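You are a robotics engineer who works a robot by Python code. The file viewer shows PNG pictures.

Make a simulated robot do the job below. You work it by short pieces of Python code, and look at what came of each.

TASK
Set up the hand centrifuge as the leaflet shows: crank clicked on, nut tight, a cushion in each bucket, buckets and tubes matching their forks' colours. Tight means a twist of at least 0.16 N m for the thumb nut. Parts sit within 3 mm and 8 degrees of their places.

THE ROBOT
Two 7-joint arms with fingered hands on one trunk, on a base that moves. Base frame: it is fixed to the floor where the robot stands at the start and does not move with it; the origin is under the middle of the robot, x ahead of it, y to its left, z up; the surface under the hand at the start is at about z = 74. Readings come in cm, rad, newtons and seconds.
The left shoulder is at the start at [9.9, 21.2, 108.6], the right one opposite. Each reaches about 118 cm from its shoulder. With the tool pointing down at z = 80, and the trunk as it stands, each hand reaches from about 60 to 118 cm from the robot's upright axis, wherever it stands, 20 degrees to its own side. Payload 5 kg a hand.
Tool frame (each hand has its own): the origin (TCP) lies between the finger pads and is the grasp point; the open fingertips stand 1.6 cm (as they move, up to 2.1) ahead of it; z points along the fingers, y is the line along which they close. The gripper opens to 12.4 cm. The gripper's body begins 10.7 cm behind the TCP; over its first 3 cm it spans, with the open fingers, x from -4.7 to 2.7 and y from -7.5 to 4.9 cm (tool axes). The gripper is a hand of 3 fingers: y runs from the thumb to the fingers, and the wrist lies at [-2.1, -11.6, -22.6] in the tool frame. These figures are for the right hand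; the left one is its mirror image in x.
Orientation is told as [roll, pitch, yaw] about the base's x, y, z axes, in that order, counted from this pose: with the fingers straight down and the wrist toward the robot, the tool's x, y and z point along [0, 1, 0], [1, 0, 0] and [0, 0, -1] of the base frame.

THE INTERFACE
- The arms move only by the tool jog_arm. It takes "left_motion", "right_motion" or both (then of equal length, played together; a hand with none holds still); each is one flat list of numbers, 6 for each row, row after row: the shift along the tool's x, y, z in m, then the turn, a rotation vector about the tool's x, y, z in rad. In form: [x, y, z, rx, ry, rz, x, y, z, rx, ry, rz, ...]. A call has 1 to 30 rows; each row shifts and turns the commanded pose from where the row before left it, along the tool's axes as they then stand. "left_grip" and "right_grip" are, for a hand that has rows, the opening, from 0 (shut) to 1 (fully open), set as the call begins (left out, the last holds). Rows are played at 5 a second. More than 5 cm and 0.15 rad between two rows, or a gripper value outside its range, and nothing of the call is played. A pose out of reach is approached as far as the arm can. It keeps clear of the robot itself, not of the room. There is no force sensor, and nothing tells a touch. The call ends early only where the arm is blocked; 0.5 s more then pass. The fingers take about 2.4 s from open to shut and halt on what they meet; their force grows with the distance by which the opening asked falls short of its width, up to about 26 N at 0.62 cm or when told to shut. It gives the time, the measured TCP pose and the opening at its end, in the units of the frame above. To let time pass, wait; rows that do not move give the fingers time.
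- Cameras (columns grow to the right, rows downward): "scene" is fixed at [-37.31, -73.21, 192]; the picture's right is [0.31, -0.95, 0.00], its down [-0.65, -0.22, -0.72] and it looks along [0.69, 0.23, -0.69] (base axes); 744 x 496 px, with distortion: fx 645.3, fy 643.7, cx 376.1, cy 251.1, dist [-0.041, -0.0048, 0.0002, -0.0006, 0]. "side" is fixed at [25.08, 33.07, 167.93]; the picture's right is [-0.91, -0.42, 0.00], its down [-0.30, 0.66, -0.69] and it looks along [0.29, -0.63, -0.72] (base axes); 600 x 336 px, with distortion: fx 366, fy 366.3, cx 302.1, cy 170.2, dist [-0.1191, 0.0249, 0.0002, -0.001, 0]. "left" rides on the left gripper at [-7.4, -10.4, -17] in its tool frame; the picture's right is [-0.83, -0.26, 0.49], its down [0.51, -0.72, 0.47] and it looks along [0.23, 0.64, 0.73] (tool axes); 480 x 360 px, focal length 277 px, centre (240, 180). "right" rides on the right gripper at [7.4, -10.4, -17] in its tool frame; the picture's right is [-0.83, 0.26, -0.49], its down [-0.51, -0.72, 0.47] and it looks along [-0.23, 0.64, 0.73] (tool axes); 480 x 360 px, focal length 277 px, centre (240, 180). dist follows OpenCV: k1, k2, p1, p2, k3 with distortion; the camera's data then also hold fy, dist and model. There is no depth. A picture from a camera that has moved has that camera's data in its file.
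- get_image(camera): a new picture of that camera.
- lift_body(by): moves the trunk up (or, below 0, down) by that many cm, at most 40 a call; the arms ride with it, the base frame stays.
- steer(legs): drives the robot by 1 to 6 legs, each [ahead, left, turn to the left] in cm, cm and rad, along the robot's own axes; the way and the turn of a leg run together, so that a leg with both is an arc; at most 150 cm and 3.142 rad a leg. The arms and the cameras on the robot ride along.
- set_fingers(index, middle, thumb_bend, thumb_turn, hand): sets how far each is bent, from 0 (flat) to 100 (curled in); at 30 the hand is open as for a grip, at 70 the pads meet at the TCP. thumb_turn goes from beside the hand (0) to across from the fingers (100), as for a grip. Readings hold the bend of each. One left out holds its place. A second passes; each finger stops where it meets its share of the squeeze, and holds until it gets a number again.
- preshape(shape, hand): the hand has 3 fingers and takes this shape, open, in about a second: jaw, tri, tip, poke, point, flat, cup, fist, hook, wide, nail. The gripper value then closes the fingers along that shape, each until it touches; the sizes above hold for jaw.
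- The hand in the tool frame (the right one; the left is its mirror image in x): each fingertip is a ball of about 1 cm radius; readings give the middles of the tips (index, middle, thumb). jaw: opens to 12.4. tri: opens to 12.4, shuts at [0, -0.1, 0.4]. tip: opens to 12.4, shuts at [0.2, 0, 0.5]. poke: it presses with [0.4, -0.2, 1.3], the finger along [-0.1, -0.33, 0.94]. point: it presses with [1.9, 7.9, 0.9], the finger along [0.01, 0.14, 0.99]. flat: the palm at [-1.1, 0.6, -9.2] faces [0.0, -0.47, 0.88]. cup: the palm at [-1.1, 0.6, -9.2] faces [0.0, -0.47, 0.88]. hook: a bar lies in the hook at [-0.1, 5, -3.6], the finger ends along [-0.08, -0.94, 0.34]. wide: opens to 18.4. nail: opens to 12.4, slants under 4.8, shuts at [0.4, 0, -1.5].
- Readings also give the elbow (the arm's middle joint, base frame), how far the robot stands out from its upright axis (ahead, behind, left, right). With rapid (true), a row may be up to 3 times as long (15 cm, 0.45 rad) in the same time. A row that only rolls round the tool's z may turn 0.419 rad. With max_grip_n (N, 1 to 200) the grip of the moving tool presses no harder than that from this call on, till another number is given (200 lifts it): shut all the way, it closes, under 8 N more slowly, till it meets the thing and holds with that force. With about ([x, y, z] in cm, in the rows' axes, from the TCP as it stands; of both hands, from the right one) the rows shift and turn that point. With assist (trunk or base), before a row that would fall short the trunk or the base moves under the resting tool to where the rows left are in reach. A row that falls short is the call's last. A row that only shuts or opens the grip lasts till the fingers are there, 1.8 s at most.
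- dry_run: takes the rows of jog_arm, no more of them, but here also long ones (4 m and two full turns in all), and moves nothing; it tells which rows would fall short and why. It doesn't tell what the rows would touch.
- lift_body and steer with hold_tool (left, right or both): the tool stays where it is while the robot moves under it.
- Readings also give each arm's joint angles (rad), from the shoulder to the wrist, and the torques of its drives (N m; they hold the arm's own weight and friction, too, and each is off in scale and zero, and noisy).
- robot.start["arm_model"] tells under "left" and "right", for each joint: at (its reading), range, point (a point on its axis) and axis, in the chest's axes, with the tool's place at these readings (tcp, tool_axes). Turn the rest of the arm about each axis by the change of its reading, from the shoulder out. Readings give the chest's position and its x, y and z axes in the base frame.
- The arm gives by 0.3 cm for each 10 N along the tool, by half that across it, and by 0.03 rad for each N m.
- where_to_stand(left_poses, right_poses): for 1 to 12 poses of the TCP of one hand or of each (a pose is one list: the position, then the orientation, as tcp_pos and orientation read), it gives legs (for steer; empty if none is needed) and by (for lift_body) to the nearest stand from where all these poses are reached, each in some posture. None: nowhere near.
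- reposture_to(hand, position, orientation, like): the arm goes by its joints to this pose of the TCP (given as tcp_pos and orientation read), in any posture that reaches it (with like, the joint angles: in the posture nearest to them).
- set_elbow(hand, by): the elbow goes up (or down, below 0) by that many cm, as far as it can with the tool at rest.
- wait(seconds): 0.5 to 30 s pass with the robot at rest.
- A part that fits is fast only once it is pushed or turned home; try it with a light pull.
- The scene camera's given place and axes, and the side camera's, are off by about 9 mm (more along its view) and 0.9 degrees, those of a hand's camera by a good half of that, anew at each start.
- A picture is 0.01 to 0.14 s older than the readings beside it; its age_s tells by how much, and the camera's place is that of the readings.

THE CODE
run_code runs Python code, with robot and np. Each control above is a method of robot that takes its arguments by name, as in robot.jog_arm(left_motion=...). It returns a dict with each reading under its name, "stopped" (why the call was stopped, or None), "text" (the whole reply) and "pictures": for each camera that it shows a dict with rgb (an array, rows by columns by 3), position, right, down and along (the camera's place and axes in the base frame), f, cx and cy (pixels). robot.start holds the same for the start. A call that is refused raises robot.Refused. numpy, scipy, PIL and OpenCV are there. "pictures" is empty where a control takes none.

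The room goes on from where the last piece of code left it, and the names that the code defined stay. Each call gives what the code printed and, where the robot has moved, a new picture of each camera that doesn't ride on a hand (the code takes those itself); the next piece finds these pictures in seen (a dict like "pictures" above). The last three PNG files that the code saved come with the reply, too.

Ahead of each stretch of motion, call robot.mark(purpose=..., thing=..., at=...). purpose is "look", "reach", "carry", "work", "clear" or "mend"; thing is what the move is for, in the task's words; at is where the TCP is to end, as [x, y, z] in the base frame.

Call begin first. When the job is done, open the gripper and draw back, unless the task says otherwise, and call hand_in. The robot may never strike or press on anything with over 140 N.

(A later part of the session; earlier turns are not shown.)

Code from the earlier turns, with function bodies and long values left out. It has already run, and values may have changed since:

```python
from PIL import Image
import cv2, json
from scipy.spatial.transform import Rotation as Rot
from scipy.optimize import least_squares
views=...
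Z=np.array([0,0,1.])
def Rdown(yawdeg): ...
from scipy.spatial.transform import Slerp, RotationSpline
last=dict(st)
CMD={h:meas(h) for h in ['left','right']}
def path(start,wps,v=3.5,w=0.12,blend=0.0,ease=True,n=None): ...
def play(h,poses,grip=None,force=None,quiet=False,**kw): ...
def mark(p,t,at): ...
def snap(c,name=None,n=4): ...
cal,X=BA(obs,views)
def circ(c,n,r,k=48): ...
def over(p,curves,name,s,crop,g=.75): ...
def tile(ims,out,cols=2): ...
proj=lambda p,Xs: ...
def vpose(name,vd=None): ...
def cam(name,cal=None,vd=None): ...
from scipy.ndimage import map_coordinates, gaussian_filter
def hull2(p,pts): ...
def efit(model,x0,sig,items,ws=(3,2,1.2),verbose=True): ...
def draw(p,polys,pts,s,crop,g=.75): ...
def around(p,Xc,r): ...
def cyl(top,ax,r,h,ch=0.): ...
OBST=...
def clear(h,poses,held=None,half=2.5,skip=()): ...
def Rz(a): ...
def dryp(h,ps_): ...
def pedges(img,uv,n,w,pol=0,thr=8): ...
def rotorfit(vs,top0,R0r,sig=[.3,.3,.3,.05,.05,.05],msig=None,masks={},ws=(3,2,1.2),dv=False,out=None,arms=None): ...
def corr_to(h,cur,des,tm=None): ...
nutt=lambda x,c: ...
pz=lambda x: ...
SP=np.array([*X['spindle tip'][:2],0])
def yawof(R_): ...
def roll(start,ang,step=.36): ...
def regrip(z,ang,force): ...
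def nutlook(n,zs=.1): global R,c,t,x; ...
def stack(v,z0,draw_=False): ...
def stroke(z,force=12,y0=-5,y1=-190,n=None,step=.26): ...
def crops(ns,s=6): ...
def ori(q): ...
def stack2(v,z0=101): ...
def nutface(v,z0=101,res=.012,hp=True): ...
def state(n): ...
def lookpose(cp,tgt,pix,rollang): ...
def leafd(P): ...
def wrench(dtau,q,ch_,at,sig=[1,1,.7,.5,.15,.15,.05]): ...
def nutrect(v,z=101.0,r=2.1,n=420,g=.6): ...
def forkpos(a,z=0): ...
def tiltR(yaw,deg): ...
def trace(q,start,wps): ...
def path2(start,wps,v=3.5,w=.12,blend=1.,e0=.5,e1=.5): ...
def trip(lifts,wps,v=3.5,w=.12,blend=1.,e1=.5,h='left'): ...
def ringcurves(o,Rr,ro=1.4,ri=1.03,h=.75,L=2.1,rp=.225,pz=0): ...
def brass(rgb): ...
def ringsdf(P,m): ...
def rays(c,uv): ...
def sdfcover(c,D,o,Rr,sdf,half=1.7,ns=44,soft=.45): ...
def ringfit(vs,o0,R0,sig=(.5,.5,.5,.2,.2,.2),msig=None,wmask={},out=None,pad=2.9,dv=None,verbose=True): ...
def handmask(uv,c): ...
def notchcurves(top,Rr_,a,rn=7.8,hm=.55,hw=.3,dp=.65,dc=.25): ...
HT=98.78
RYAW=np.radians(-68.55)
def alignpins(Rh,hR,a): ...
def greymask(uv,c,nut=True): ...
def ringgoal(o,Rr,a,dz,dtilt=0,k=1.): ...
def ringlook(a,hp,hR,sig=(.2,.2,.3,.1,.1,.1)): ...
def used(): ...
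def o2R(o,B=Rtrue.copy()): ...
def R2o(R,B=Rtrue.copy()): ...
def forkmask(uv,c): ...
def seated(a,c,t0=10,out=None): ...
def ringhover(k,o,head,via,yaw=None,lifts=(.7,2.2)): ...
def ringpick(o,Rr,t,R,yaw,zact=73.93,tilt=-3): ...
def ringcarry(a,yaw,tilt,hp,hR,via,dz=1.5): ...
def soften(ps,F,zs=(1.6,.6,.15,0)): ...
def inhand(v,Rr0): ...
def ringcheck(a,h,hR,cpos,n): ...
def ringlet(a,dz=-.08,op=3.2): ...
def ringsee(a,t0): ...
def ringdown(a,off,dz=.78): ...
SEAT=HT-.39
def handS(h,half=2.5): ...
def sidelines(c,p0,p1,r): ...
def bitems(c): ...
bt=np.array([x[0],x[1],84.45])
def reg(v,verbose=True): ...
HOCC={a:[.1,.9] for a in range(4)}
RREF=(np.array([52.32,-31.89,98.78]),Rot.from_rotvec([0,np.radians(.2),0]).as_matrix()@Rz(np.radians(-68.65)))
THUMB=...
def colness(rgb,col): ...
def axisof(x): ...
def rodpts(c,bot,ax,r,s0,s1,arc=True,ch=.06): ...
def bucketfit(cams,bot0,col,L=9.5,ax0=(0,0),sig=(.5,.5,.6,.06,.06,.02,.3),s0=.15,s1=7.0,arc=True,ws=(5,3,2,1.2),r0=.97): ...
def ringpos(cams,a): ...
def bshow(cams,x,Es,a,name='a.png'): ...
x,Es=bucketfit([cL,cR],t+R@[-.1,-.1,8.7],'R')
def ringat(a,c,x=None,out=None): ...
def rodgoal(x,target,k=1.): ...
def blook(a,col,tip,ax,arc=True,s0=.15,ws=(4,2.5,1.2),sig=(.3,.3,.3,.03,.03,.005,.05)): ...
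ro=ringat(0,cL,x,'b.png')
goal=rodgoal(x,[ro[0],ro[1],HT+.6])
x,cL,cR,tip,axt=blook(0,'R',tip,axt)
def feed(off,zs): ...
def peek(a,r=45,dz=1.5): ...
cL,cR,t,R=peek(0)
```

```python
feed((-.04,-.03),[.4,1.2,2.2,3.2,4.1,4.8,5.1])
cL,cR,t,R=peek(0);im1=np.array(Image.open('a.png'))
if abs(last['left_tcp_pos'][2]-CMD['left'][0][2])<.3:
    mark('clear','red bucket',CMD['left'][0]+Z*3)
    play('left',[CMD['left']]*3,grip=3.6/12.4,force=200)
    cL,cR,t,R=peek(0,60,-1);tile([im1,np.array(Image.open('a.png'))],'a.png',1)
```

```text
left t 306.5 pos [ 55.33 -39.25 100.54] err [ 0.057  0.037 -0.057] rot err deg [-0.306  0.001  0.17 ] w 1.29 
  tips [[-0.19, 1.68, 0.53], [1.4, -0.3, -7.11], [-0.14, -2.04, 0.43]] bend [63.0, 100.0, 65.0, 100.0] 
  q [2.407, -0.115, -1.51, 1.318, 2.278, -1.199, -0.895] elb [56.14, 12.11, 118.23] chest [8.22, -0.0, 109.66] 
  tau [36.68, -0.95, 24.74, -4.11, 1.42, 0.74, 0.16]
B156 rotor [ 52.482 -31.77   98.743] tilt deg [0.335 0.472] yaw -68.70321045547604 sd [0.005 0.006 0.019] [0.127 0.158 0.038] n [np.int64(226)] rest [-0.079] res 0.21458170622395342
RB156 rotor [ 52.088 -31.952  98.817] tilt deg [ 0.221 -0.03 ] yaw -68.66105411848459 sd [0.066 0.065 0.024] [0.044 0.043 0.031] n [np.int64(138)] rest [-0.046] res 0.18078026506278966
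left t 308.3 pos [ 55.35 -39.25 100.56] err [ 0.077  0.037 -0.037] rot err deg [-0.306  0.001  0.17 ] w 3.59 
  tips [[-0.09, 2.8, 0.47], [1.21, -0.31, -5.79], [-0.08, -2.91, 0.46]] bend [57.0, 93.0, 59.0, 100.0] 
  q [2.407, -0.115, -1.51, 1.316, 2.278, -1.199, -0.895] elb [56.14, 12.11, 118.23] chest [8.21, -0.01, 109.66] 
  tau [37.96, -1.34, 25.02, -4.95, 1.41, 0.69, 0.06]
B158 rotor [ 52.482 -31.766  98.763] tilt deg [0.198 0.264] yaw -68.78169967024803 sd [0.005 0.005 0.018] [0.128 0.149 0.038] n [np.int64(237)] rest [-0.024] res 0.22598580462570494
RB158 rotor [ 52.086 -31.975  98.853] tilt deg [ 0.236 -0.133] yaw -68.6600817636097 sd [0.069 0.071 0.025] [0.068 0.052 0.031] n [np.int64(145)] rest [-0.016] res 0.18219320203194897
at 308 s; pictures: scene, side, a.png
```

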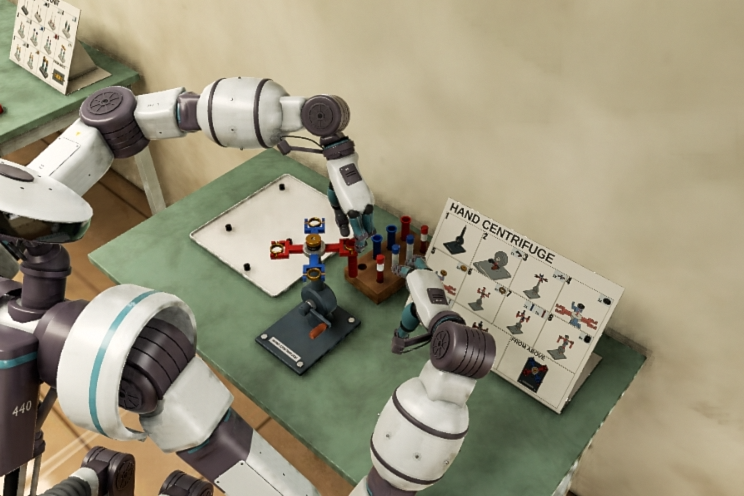

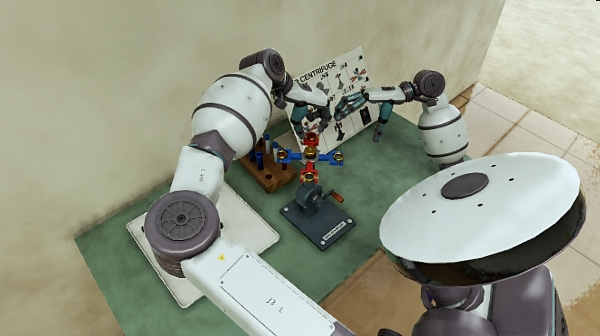

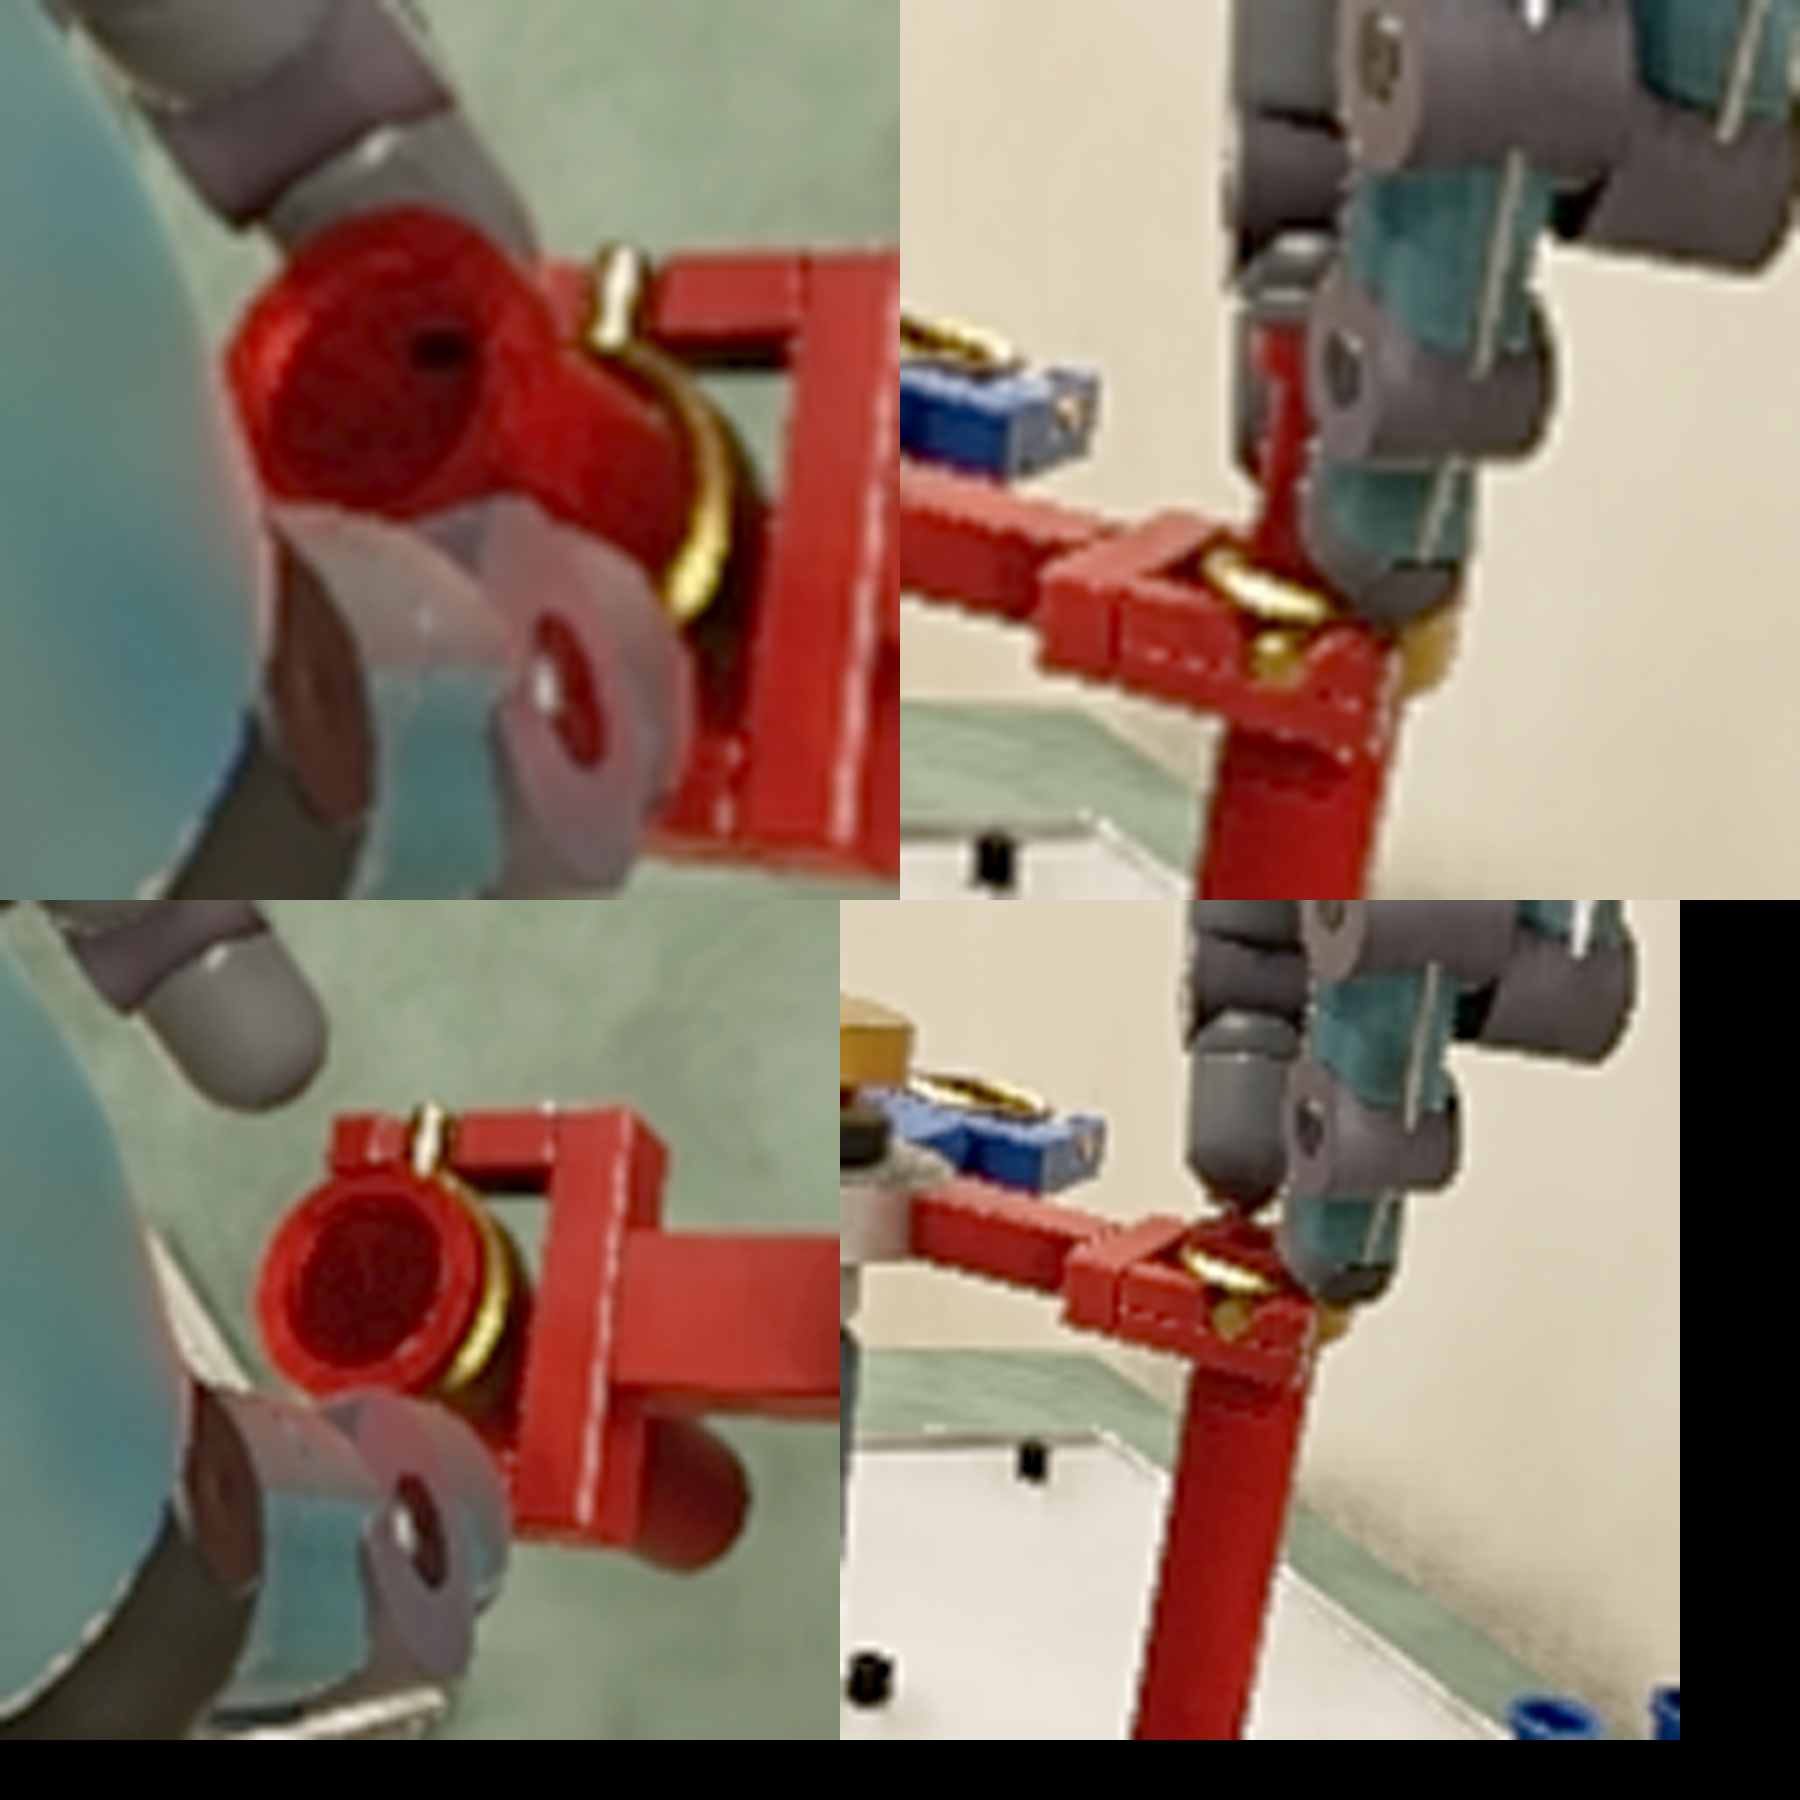

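```python
HOCC[0]=[.45,9.3]
def hang(a,top=.35): OBST['bk%d'%a]=(forkpos(a,HT+top-.8),forkpos(a,HT-8),1.3)
hang(0);OBST.pop('bR1',None)
SH=np.array([9.9,21.2,108.6])
for k in ['bB1','bB2','bR2']:
    OBST[k]=(X[k]-Z*1.0,X[k]-Z*8,1.35)
for k,skip in [('bB1',[]),('bB2',['bB1']),('bR2',['bB1','bB2'])]:
    for yw in range(-150,-39,10):
        Rg=Rdown(yw);pg=X[k]*[1,1,0]+Z*83.7
        cl=clear('left',[(pg+Z*z,Rg) for z in (0,1,2,4,8)],half=1.8,skip=[k]+skip)
        print(k,yw,'reach %.1f'%np.linalg.norm(pg+Rg@[2.1,-11.6,-22.6]-SH),[(c_[0][0],c_[1][1]) for c_ in cl[:3]])
```

```text
bB1 -150 reach 93.5 [(1.1, 'tB1'), (1.3, 'tR1'), (1.7, 'bB2')]
bB1 -140 reach 91.7 [(0.9, 'tB1'), (1.5, 'tR1'), (2.2, 'bB2')]
bB1 -130 reach 89.7 [(0.4, 'tB1'), (2.0, 'tR1'), (2.7, 'bB2')]
bB1 -120 reach 87.7 [(-0.1, 'tB1'), (2.4, 'tB2'), (2.7, 'tR1')]
bB1 -110 reach 85.6 [(-0.1, 'tB1'), (1.9, 'tB2'), (3.0, 'bB2')]
bB1 -100 reach 83.6 [(0.2, 'tB1'), (1.8, 'tB2'), (2.6, 'bB2')]
bB1 -90 reach 81.7 [(0.9, 'tB1'), (1.6, 'tB2'), (2.1, 'bB2')]
bB1 -80 reach 79.9 [(1.3, 'pr1-1'), (1.3, 'tB2'), (1.6, 'bB2')]
bB1 -70 reach 78.4 [(0.5, 'pr1-1'), (1.1, 'bB2'), (1.3, 'tB2')]
bB1 -60 reach 77.2 [(0.5, 'bB2'), (1.2, 'pr1-1'), (1.6, 'tB2')]
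bB1 -50 reach 76.3 [(-0.2, 'bB2'), (2.0, 'pr1-1'), (2.2, 'tB2')]
bB1 -40 reach 75.8 [(-0.9, 'bB2'), (1.7, 'pr01'), (2.3, 'pr1-1')]
bB2 -150 reach 98.4 [(1.1, 'tB2'), (1.3, 'tB1'), (1.8, 'bR2')]
bB2 -140 reach 96.6 [(0.8, 'tB2'), (1.5, 'tB1'), (2.2, 'bR2')]
bB2 -130 reach 94.7 [(0.4, 'tB2'), (2.0, 'tB1'), (2.7, 'bR2')]
bB2 -120 reach 92.6 [(-0.1, 'tB2'), (2.4, 'tR2'), (2.6, 'tB1')]
bB2 -110 reach 90.6 [(-0.2, 'tB2'), (1.9, 'tR2'), (3.1, 'bR2')]
bB2 -100 reach 88.6 [(0.2, 'tB2'), (1.8, 'tR2'), (2.6, 'bR2')]
bB2 -90 reach 86.6 [(0.8, 'tB2'), (1.6, 'tR2'), (2.1, 'bR2')]
bB2 -80 reach 84.9 [(1.3, 'tR2'), (1.6, 'bR2'), (1.6, 'tB2')]
bB2 -70 reach 83.3 [(1.1, 'bR2'), (1.3, 'tR2'), (2.4, 'tB2')]
bB2 -60 reach 82.1 [(0.5, 'bR2'), (1.6, 'tR2'), (3.2, 'tB2')]
bB2 -50 reach 81.2 [(-0.2, 'bR2'), (2.2, 'tR2'), (4.0, 'tB2')]
bB2 -40 reach 80.7 [(-0.8, 'bR2'), (2.9, 'tR2'), (4.4, 'tB2')]
bR2 -150 reach 103.4 [(1.1, 'tR2'), (1.3, 'tB2'), (5.3, 'tB1')]
bR2 -140 reach 101.6 [(0.8, 'tR2'), (1.5, 'tB2'), (5.8, 'tB1')]
bR2 -130 reach 99.6 [(0.4, 'tR2'), (2.0, 'tB2'), (6.5, 'tB1')]
bR2 -120 reach 97.6 [(-0.1, 'tR2'), (2.6, 'tB2'), (7.4, 'tB1')]
bR2 -110 reach 95.6 [(-0.2, 'tR2'), (3.4, 'tB2'), (7.8, 'table')]
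bR2 -100 reach 93.5 [(0.2, 'tR2'), (4.3, 'tB2'), (7.8, 'table')]
bR2 -90 reach 91.6 [(0.9, 'tR2'), (5.1, 'tB2'), (7.8, 'table')]
bR2 -80 reach 89.8 [(1.6, 'tR2'), (6.0, 'tB2'), (7.8, 'table')]
bR2 -70 reach 88.3 [(2.4, 'tR2'), (6.4, 'tB2'), (7.8, 'table')]
bR2 -60 reach 87.0 [(3.2, 'tR2'), (6.2, 'tB2'), (7.8, 'table')]
bR2 -50 reach 86.1 [(4.0, 'tR2'), (5.6, 'tB2'), (7.4, 'tB1')]
bR2 -40 reach 85.6 [(4.5, 'tR2'), (4.8, 'tB2'), (6.6, 'tB1')]
at 308 s; pictures: none, as the robot has not moved
```

```python
def rodreach(k,yaw,via,z=83.6,lifts=(.8,2.6),half=1.85,thing='',zs=(3.2,1.9,.9,.3,0)):
    Rg=Rdown(yaw);pg=X[k]*[1,1,0]+Z*z-Rg@[-.1,-.1,0]+[-.06,.04,0]
    ps=trip(lifts,via+[(pg+Z*10,Rg),(pg+Z*4.9,Rg)],v=3.5,w=.13,e1=.7)
    ps=ps+[(pg+Z*q,Rg) for q in zs]
    cl=clear('left',ps[len(lifts):],half=half,skip=[k]);print(len(ps),[(c_[0],c_[1][1]) for c_ in cl[:4]])
    return ps if dryp('left',ps) and cl[0][0][0]>.4 else None
def topfit(k,ztop,rf,ri=None):
    v='B%d'%len(views);snap('left',v,n=6);c=cam(v);t,R=vpose(v)
    top=lambda x:np.array([x[0],x[1],ztop])
    its=[dict(cam=c,curve=lambda x,c:ori(proj(c,circ(top(x),Z,ri))),pol=0,keep=lambda c_,n:(c_[:,0]>221))] if ri else []
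    its+=[dict(cam=c,curve=lambda x,c:ori(proj(c,circ(top(x),Z,rf))),pol=0,keep=lambda c_,n:(c_[:,0]>222)&(n@[.87,.5]<.3))]
    its+=[dict(cam=c,curve=lambda x,c:sidelines(c,top(x)-Z*2.5,top(x)-Z*5.5,1.0 if ri else TB['rb'])[0 if SIDE0 else 1],pol=0)]
    x,Es=efit(None,X[k][:2],[.2,.2],its,verbose=False);o=top(x);h=R.T@(o-t);print(k,'top',o,'in tool',h,'hand err',t-CMD['left'][0],[len(E) for E in Es])
    Image.fromarray(draw(c,[it['curve'](x,c) for it in its],Es,8,(190,180,310,290),g=.6)).save('a.png');return h
c=cam('B1');SIDE0=sidelines(c,bt-Z*2.5,bt-Z*5.5,1.)[0][:,1].mean()<sidelines(c,bt-Z*2.5,bt-Z*5.5,1.)[1][:,1].mean()
p,R_=CMD['left']
ps=rodreach('bB1',-89,[(np.array([62,-39.3,104.]),Rdown(-115)),(np.array([72,-39,100.]),Rdown(-92))])
if ps:
    mark('reach','blue bucket',ps[-1][0]);play('left',ps,grip=3.7/12.4,force=200)
    h=topfit('bB1',84.45,1.35,.96)
```

```text
16 [((1.0, 13), 'tB1'), ((1.4, 13), 'tB2'), ((2.0, 12), 'bB2'), ((2.9, 13), 'pr1-1')]
left t 311.9 pos [ 73.61 -38.82  83.69] err [-0.034 -0.005  0.09 ] rot err deg [-0.114 -0.059 -0.038] w 3.55 
  tips [[-0.09, 2.8, 0.47], [1.21, -0.41, -5.72], [-0.08, -2.91, 0.46]] bend [57.0, 93.0, 59.0, 100.0] 
  q [2.201, -0.096, -1.628, 1.127, 1.843, -0.911, -0.424] elb [56.9, 12.75, 108.39] chest [8.42, 0.16, 109.89] 
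  tau [43.79, -4.79, 24.88, -2.4, 0.87, 0.95, 0.32]
bB1 top [ 73.523 -38.727  84.45 ] in tool [-0.162 -0.047 -0.792] hand err [0.044 0.043 0.058] [56, 31, 20]
at 312 s; pictures: scene, side, a.png
```

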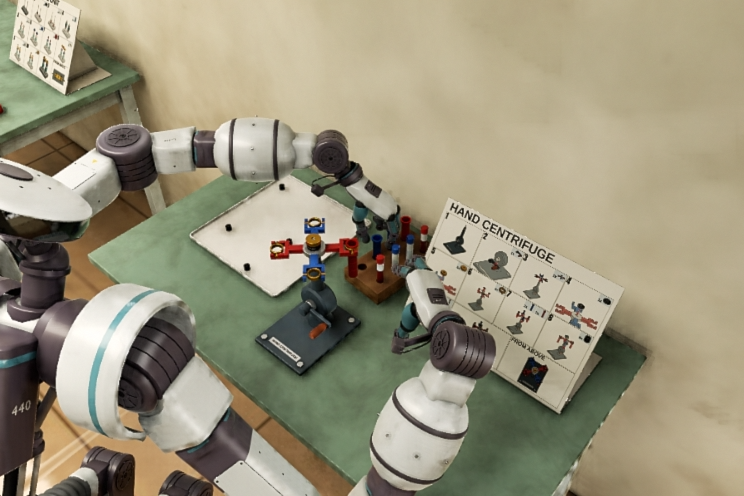

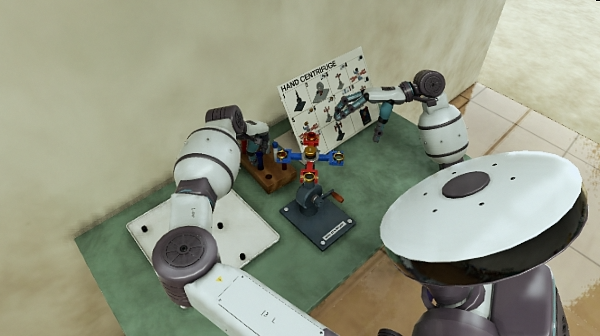

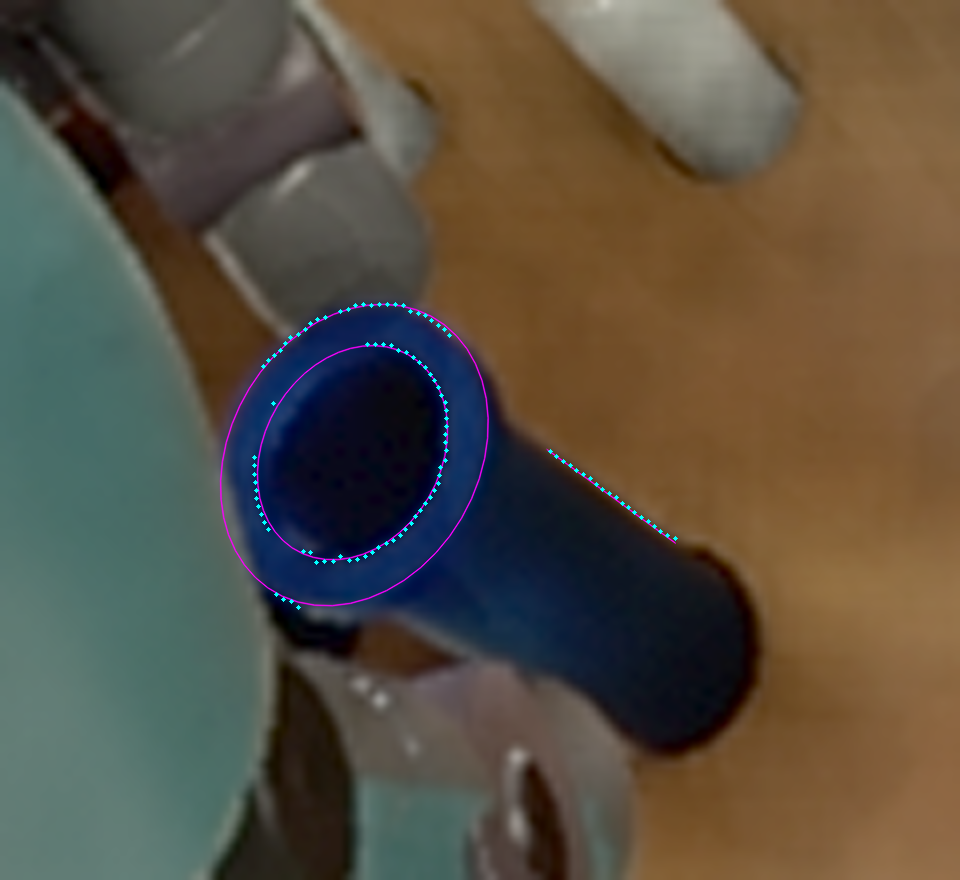

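```python
TIP0,AX0=tip.copy(),axt.copy()
def rodclose(h,force=7,n=7):
    p,Rg=CMD['left'];p=p+Rg@[h[0]+.12,h[1]+.12,0]
    play('left',[(p,Rg)]*n,grip=0,force=force);return last['left_gripper_width']
def rodcarry(a,yaw,via,tip,axt,ztip,ztop=19,rad=1.0,L=8.5,skip=(),lifts=(.5,1.5,2.8,4.4)):
    p,Rg=CMD['left'];Rp=Rdown(yaw);Rp=Rot.align_vectors([Z],[Rp@axt])[0].as_matrix()@Rp
    tp=forkpos(a,ztip-.1)-Rp@tip
    ps=trip(lifts,[(p+Z*ztop,Rg)]+[(np.array(q,float),Rp if y is None else Rdown(y)) for q,y in via]+[(tp+Z*2.4,Rp),(tp,Rp)],v=3,w=.1,e1=.3)
    ps=soften(ps,None,(1.0,.35,0))
    held=[[*(tip*z/tip[2])[:2],z,rad] for z in np.linspace(1,tip[2]-rad*.6,6)]
    cl=clear('left',ps[len(lifts)+1:-3],held=held,half=1,skip=skip);print(len(ps),[(c_[0],c_[1]) for c_ in cl[:4]])
    return ps if dryp('left',ps+[(tp-Z*7.5,Rp)]) and cl[0][0][0]>.8 else None
w=rodclose(h);a=1
ps=rodcarry(a,-125,[((69,-35.5,110),-105)],TIP0,AX0,HT+.9,skip=['bB1'])
if ps and 1<w<1.7:
    mark('carry','blue bucket',ps[-1][0]-Z*7.5);play('left',ps);HOCC[a]=[10,.9];OBST.pop('bB1')
    x,cL,cR,tip,axt=blook(a,'B',TIP0,AX0);ro=ringat(a,cL,x,'b.png');print('off ring',x[:3]-ro)
```

```text
left t 314.2 pos [ 73.61 -38.83  83.72] err [0.007 0.059 0.12 ] rot err deg [-0.226 -0.176 -0.037] w 1.55 
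  tips [[-0.26, 1.82, 0.52], [1.16, -0.33, -7.03], [0.09, -1.77, 0.37]] bend [63.0, 100.0, 65.0, 100.0] 
  q [2.201, -0.094, -1.628, 1.129, 1.843, -0.911, -0.424] elb [56.9, 12.75, 108.39] chest [8.41, 0.16, 109.89] 
  tau [43.24, -5.25, 24.81, -1.35, 0.87, 0.98, 0.12]
19 [((2.4, 10), ('held', 'pr1-1')), ((3.2, 0), ('held', 'bB2')), ((3.4, 10), ('held', 'arm1')), ((3.4, 10), ('held', 'bar1'))]
left t 318.6 pos [ 59.77 -28.97 108.01] err [0.03  0.117 0.019] rot err deg [ 0.092 -0.065  0.377] w 1.55 
  tips [[-0.26, 1.82, 0.52], [1.16, -0.33, -7.03], [0.04, -1.81, 0.24]] bend [63.0, 100.0, 65.0, 100.0] 
  q [2.41, 0.075, -1.388, 1.405, 2.239, -1.321, -0.81] elb [56.6, 21.29, 119.8] chest [8.22, 0.05, 110.04] 
  tau [39.58, -2.02, 24.94, -5.2, 1.46, 0.48, 0.15]
B161 rotor [ 52.398 -31.654  98.762] tilt deg [0.092 0.131] yaw -68.76686595624231 sd [0.012 0.019 0.034] [0.11  0.127 0.058] n [np.int64(273)] rest [-0.212] res 0.20038659292939226
RB161 rotor [ 52.093 -31.929  98.825] tilt deg [ 0.227 -0.127] yaw -68.65845599047773 sd [0.064 0.063 0.023] [0.066 0.044 0.03 ] n [np.int64(146)] rest [-0.058] res 0.1647480062748804
bottom [ 59.608 -28.674  99.544] lean deg [-0.391 -1.494] r 1.009 L 9.32 sd [0.012 0.012 0.013] [0.133 0.201] n [np.int64(46), np.int64(91)] res 0.14
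tip off nominal [-0.096  0.185  0.764] tip in tool [-0.236 -0.465  8.501] hand err [-0.032  0.151  0.028]
ring off (radial,tang) [-0.015 -0.059  0.   ] tilt 2.5
off ring [-0.103  0.246  1.154]
at 319 s; pictures: scene, side, a.png, b.png
```

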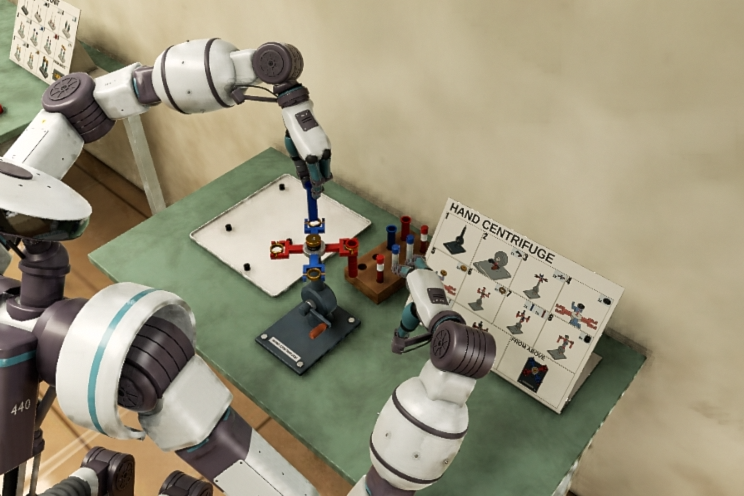

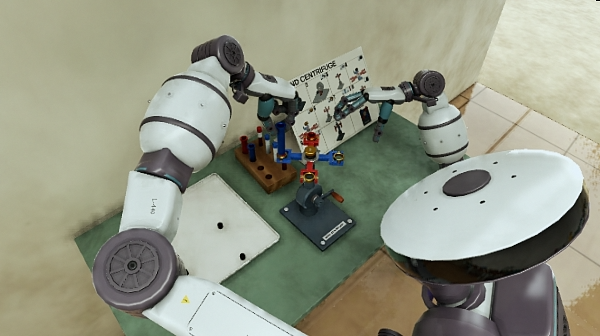

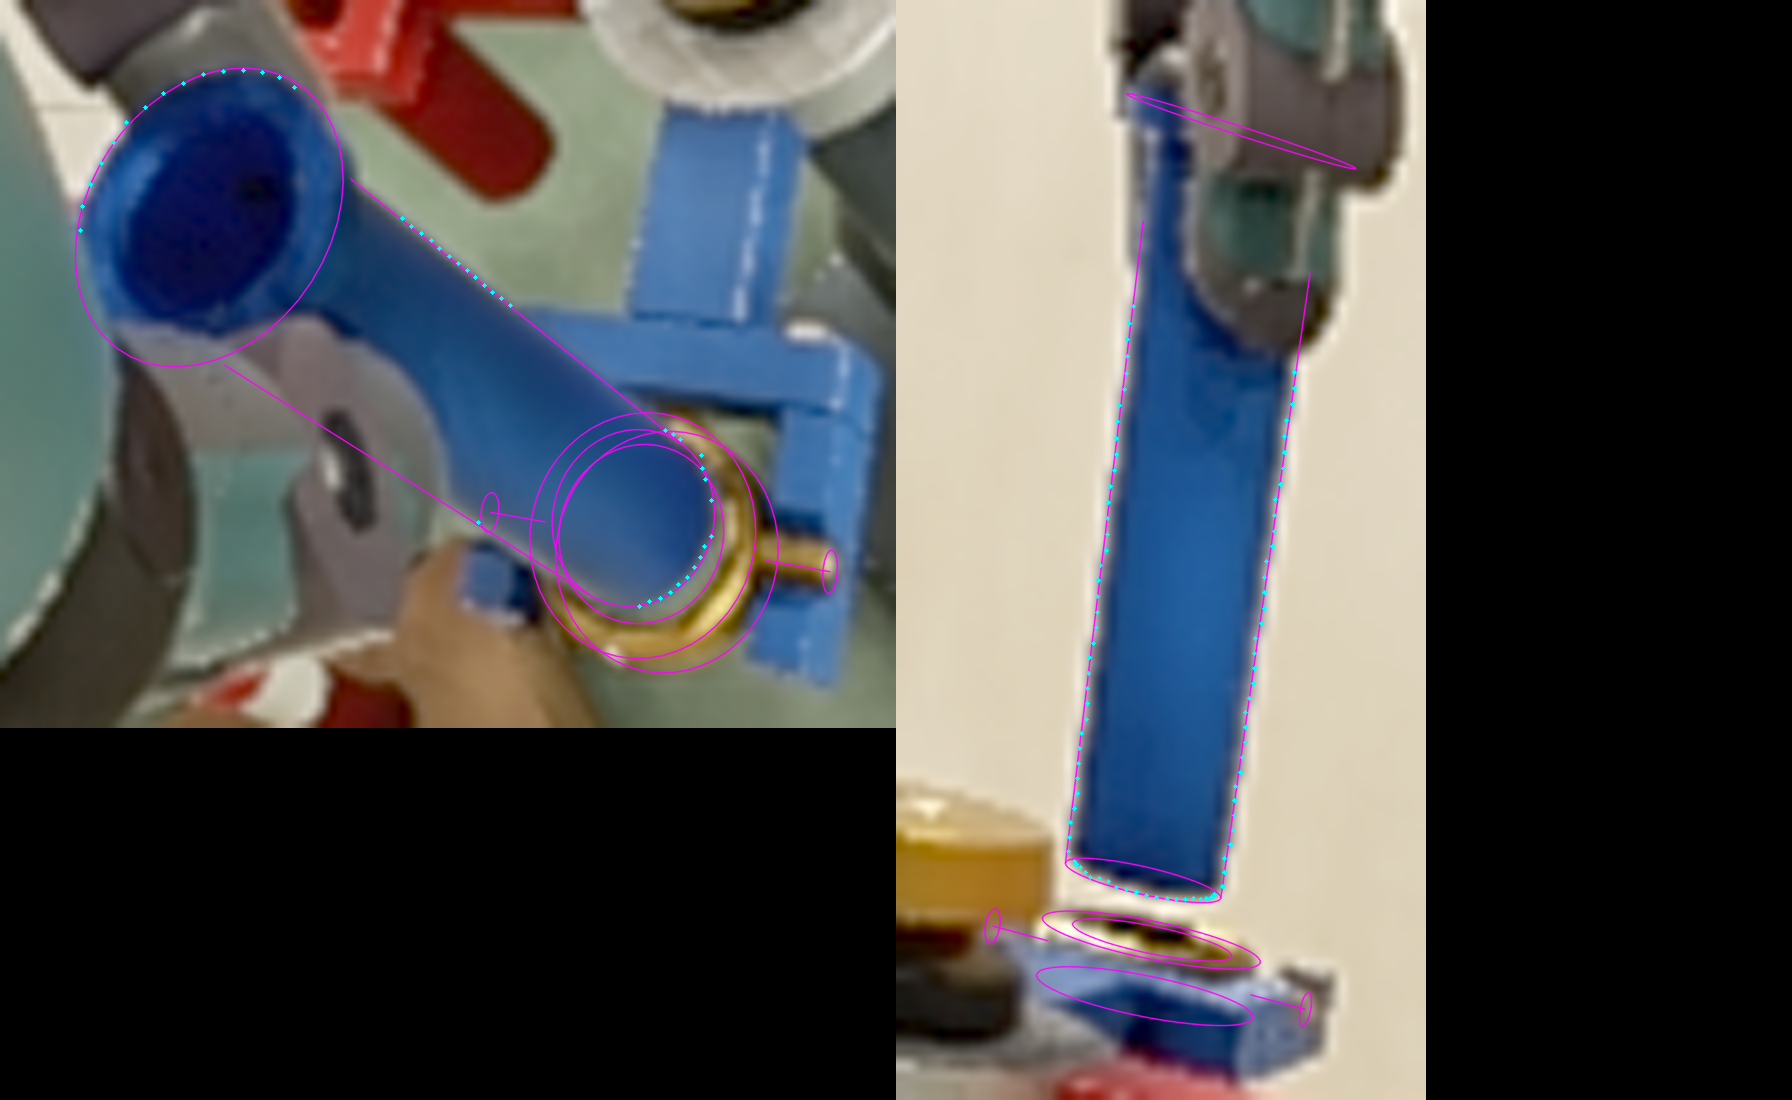

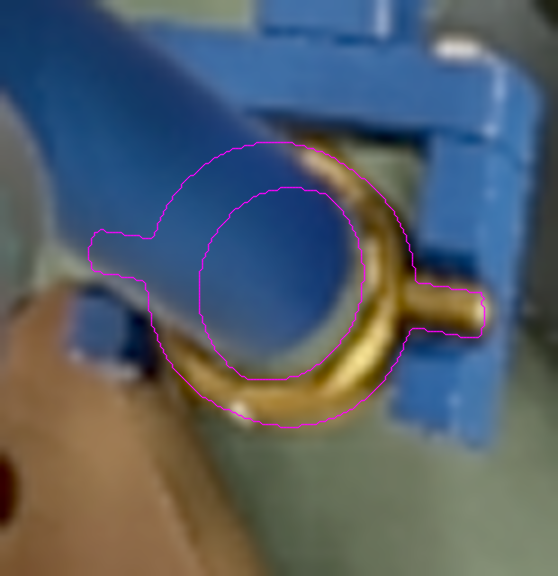

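```python
def feed2(x,target,zend=-1.4):
    g0=rodgoal(x,[target[0],target[1],x[2]]);p,R_=CMD['left'];h0=x[2]-target[2]
    hs=[h0-.08,(h0+.25)/2,.25,0.,-.3,-.65,-1.05,zend]
    sl=Slerp([0,1],Rot.from_matrix([R_,g0[1]]))
    play('left',[(p+(g0[0]-p)*k-Z*(h0-z),sl(k).as_matrix()) for k,z in zip([.6]+[1]*7,hs)])
tg=forkpos(a,HT)+(ro-forkpos(a,SEAT))*.3
feed2(x,tg);HOCC[a]=[10,10]
cL,cR,t,R=peek(a);print('tip',t+R@tip-forkpos(a,HT))
```

```text
left t 320.5 pos [ 59.85 -28.92 105.83] err [-0.046  0.149 -0.   ] rot err deg [ 0.084 -0.103  0.063] w 1.56 
  tips [[-0.26, 1.82, 0.52], [1.24, -0.2, -7.12], [-0.04, -1.8, 0.31]] bend [63.0, 100.0, 65.0, 100.0] 
  q [2.377, 0.091, -1.395, 1.431, 2.229, -1.286, -0.831] elb [56.98, 21.52, 117.43] chest [8.32, 0.04, 109.9] 
  tau [38.33, -1.36, 25.95, -4.99, 1.37, 0.77, 0.08]
B163 rotor [ 52.499 -31.623  98.746] tilt deg [0.137 0.117] yaw -68.85023260438989 sd [0.013 0.02  0.032] [0.102 0.138 0.065] n [np.int64(259)] rest [-0.238] res 0.15867586625494365
RB163 rotor [ 52.053 -32.004  98.866] tilt deg [ 0.241 -0.074] yaw -68.66078444500509 sd [0.071 0.074 0.026] [0.065 0.056 0.031] n [np.int64(134)] rest [-0.046] res 0.2113561843256777
tip [-0.074 -0.011 -1.422]
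at 321 s; pictures: scene, side, a.png
```

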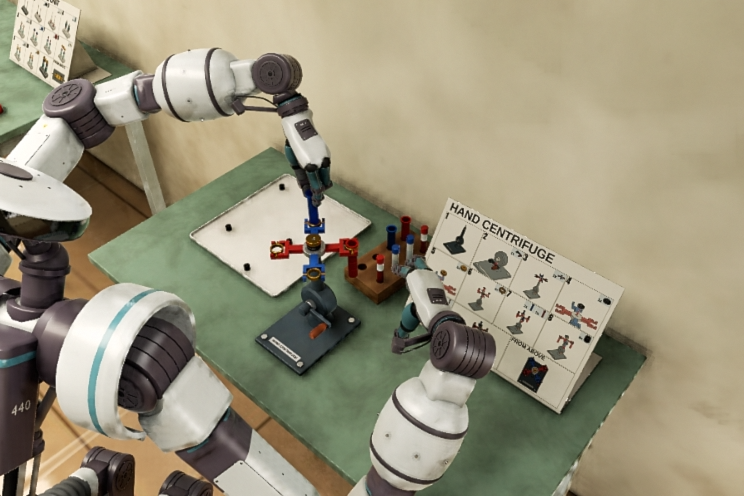

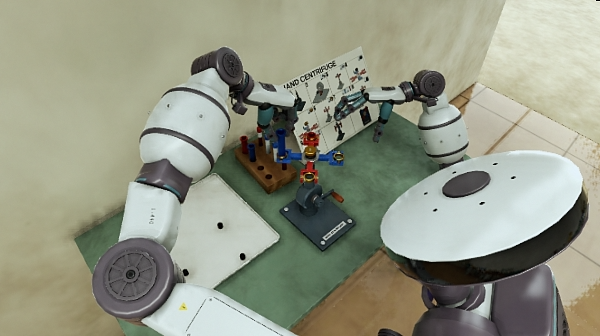

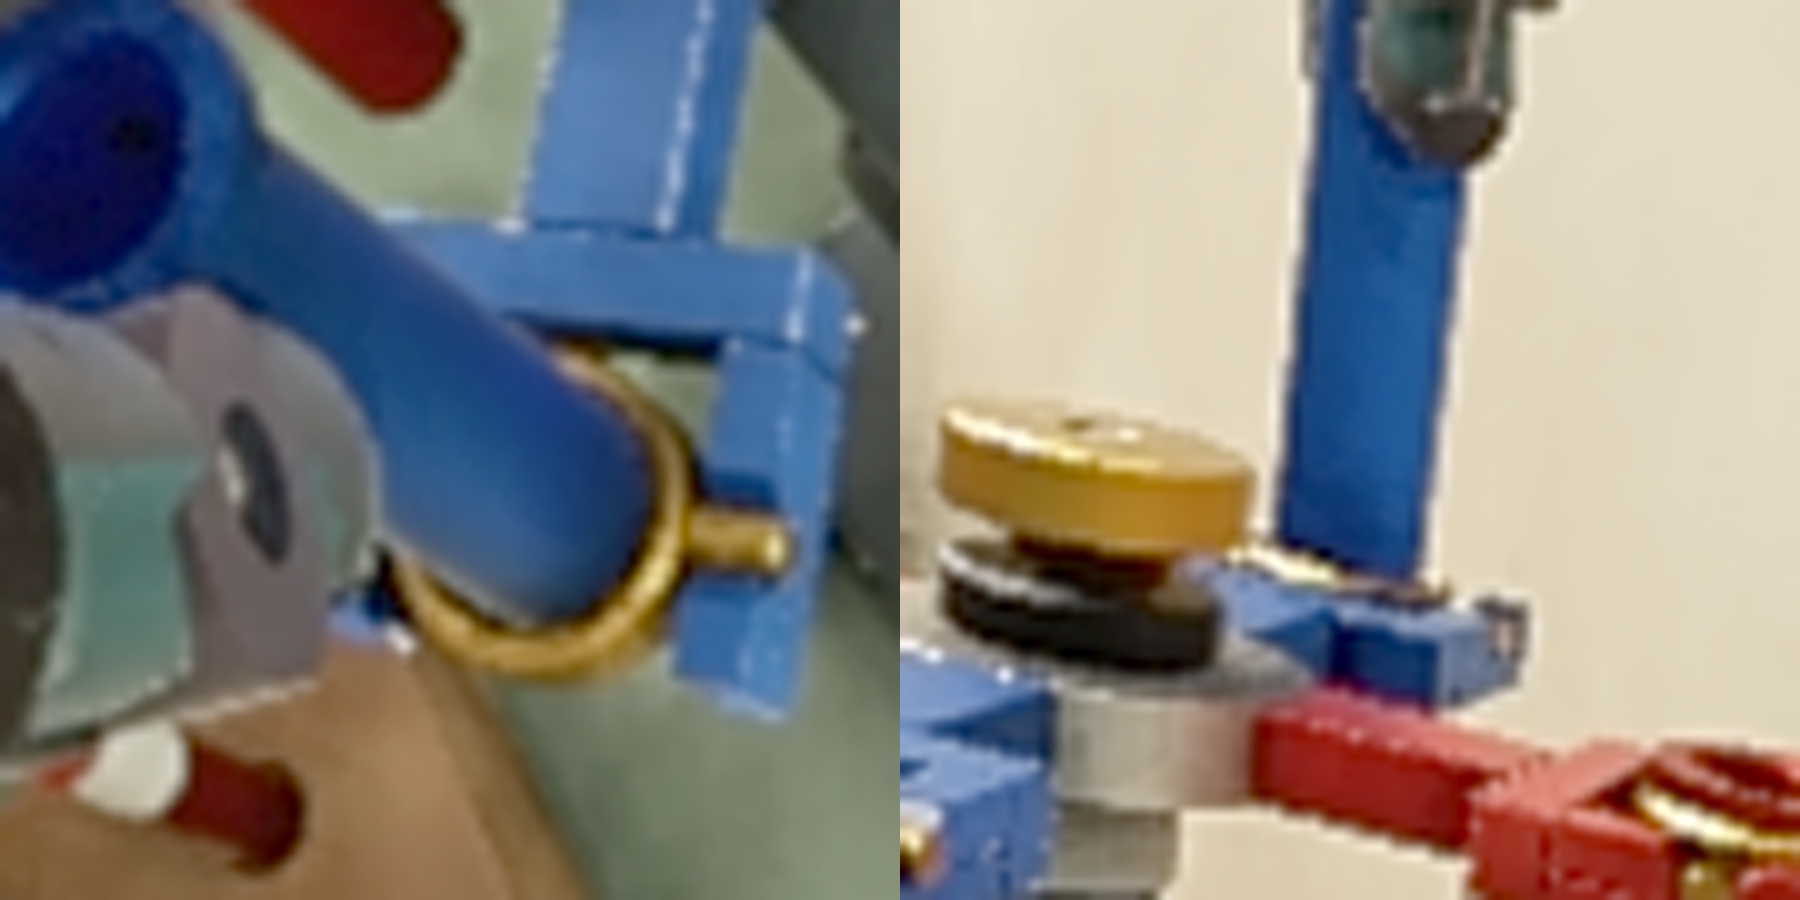

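```python
def bdrop(a,off,thing,zend=100.72):
    dz=vpose([k for k in views if views[k][0]=='left'][-1])[0][2]-zend
    feed(off,np.array([.08,.24,.44,.64,.82,.95,1])*dz)
    if abs(last['left_tcp_pos'][2]-CMD['left'][0][2])<.3:
        mark('clear',thing,CMD['left'][0]+Z*3)
        play('left',[CMD['left']]*3,grip=3.7/12.4,force=200);HOCC[a]=[.45,9.3];hang(a)
    return peek(a,60,-1)
cL,cR,t,R=bdrop(a,(-.06,0),'blue bucket')
```

```text
left t 322.4 pos [ 60.02 -28.95 100.74] err [0.064 0.119 0.006] rot err deg [-0.075 -0.131  0.127] w 1.7 
  tips [[-0.35, 1.72, 0.52], [1.24, -0.2, -7.12], [0.01, -1.78, 0.38]] bend [64.0, 100.0, 65.0, 100.0] 
  q [2.323, 0.101, -1.435, 1.466, 2.189, -1.236, -0.85] elb [57.4, 22.7, 115.1] chest [8.31, 0.04, 109.91] 
  tau [40.83, -4.09, 25.56, -3.43, 1.34, 0.82, 0.16]
left t 324.2 pos [ 60.02 -28.96 100.78] err [0.064 0.109 0.046] rot err deg [ 0.098 -0.183 -0.106] w 3.51 
  tips [[-0.06, 2.69, 0.45], [1.25, -0.39, -5.69], [-0.04, -2.91, 0.29]] bend [57.0, 93.0, 59.0, 100.0] 
  q [2.323, 0.101, -1.435, 1.466, 2.189, -1.236, -0.85] elb [57.45, 22.82, 114.75] chest [8.31, 0.04, 109.91] 
  tau [38.94, -3.79, 24.6, -3.55, 1.44, 0.73, -0.04]
B165 rotor [ 52.548 -31.528  98.922] tilt deg [0.137 0.124] yaw -68.9041474766879 sd [0.013 0.019 0.025] [0.092 0.114 0.068] n [np.int64(222)] rest [-0.322] res 0.1918316752929694
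RB165 rotor [ 52.069 -31.991  98.861] tilt deg [ 0.368 -0.176] yaw -68.66336785273235 sd [0.069 0.072 0.026] [0.072 0.085 0.033] n [np.int64(136)] rest [-0.005] res 0.16144683143554914
at 324 s; pictures: scene, side, a.png
```

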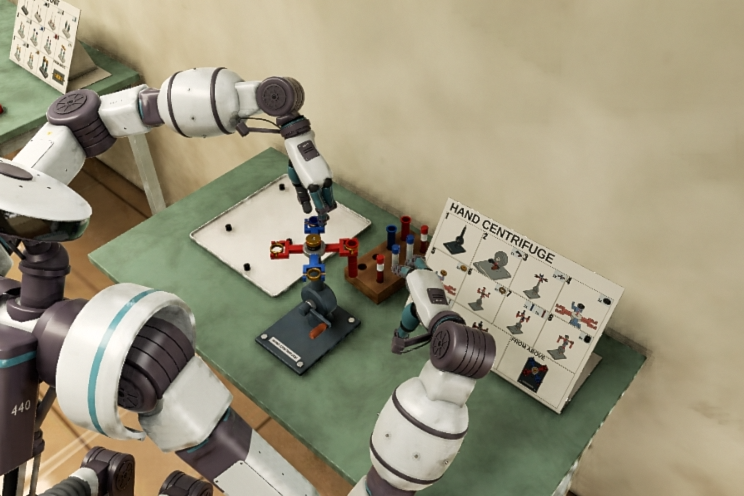

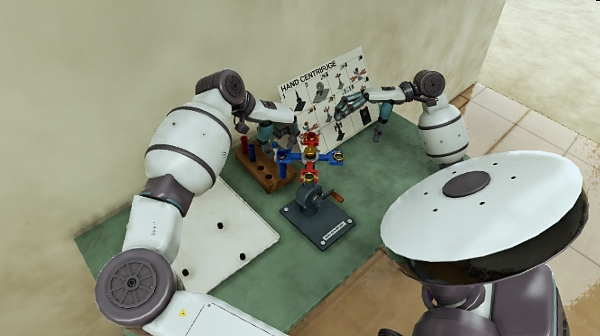

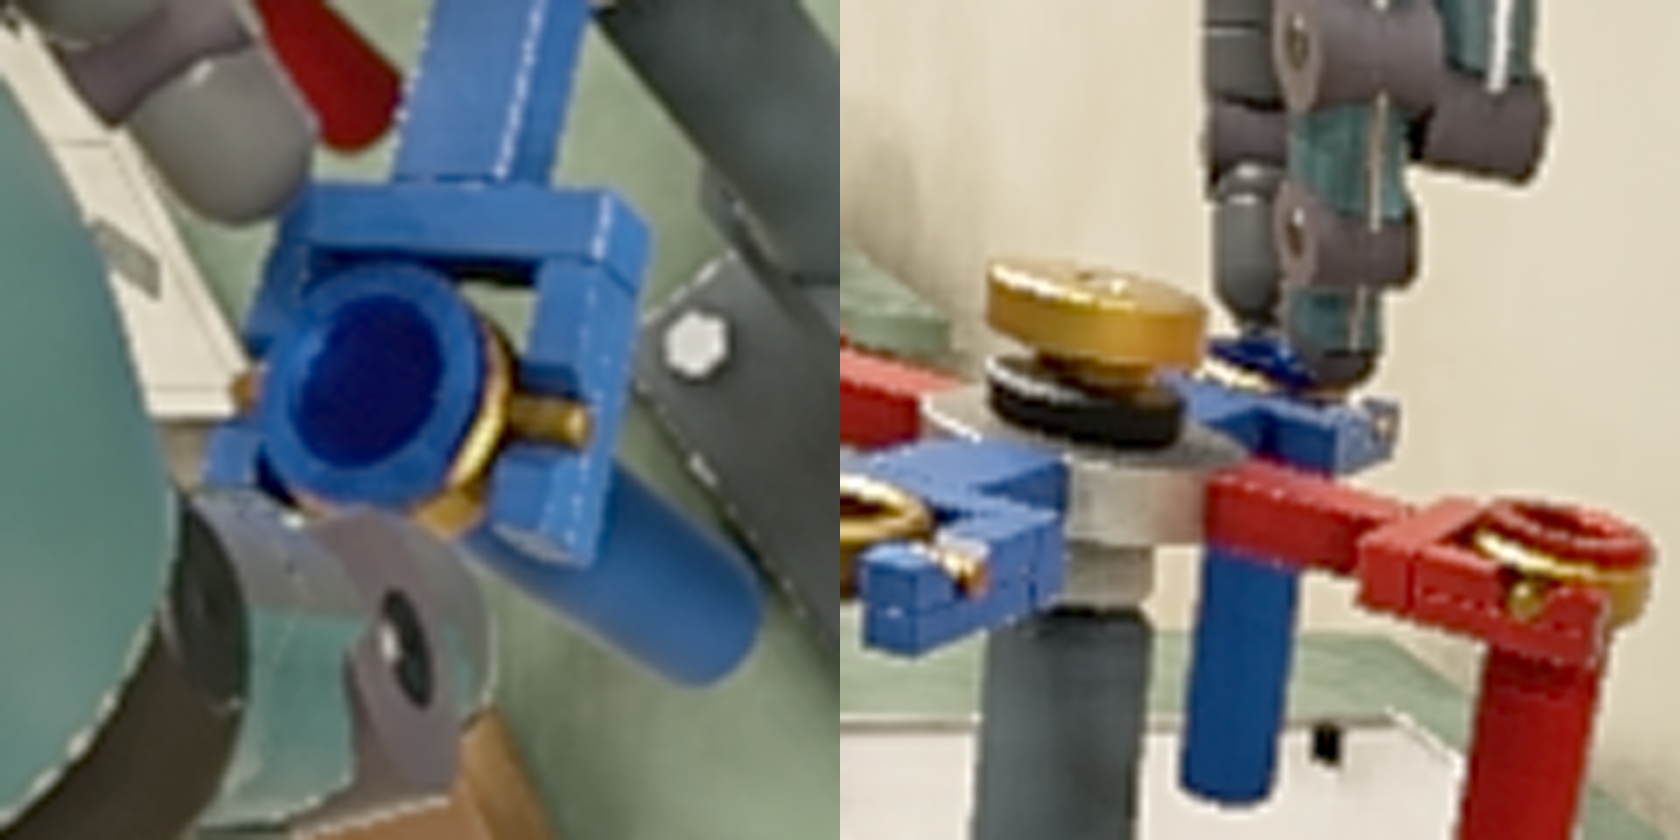

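```python
ps=rodreach('bB2',-80,[(np.array([65,-32.5,104.]),Rdown(-110)),(np.array([75.5,-39.8,100.]),Rdown(-84))])
if ps:
    mark('reach','blue bucket',ps[-1][0]);play('left',ps,grip=3.7/12.4,force=200)
    h=topfit('bB2',84.45,1.35,.96)
```

```text
17 [((1.1, 14), 'tR2'), ((1.6, 14), 'bR2'), ((1.6, 14), 'tB2'), ((3.5, 0), 'bk1')]
left t 327.9 pos [ 78.09 -41.26  83.71] err [ 0.074 -0.05   0.11 ] rot err deg [ 0.02  -0.113  0.244] w 3.51 
  tips [[-0.06, 2.69, 0.45], [1.25, -0.39, -5.69], [-0.04, -2.91, 0.29]] bend [57.0, 93.0, 59.0, 100.0] 
  q [2.19, -0.182, -1.625, 0.953, 1.787, -0.902, -0.33] elb [56.39, 8.86, 107.81] chest [8.24, -0.05, 110.0] 
  tau [43.48, -6.28, 22.72, -1.54, 0.66, 1.1, 0.26]
bB2 top [ 77.913 -41.159  84.45 ] in tool [-0.206 -0.075 -0.782] hand err [0.115 0.015 0.069] [66, 36, 20]
at 328 s; pictures: scene, side, a.png
```

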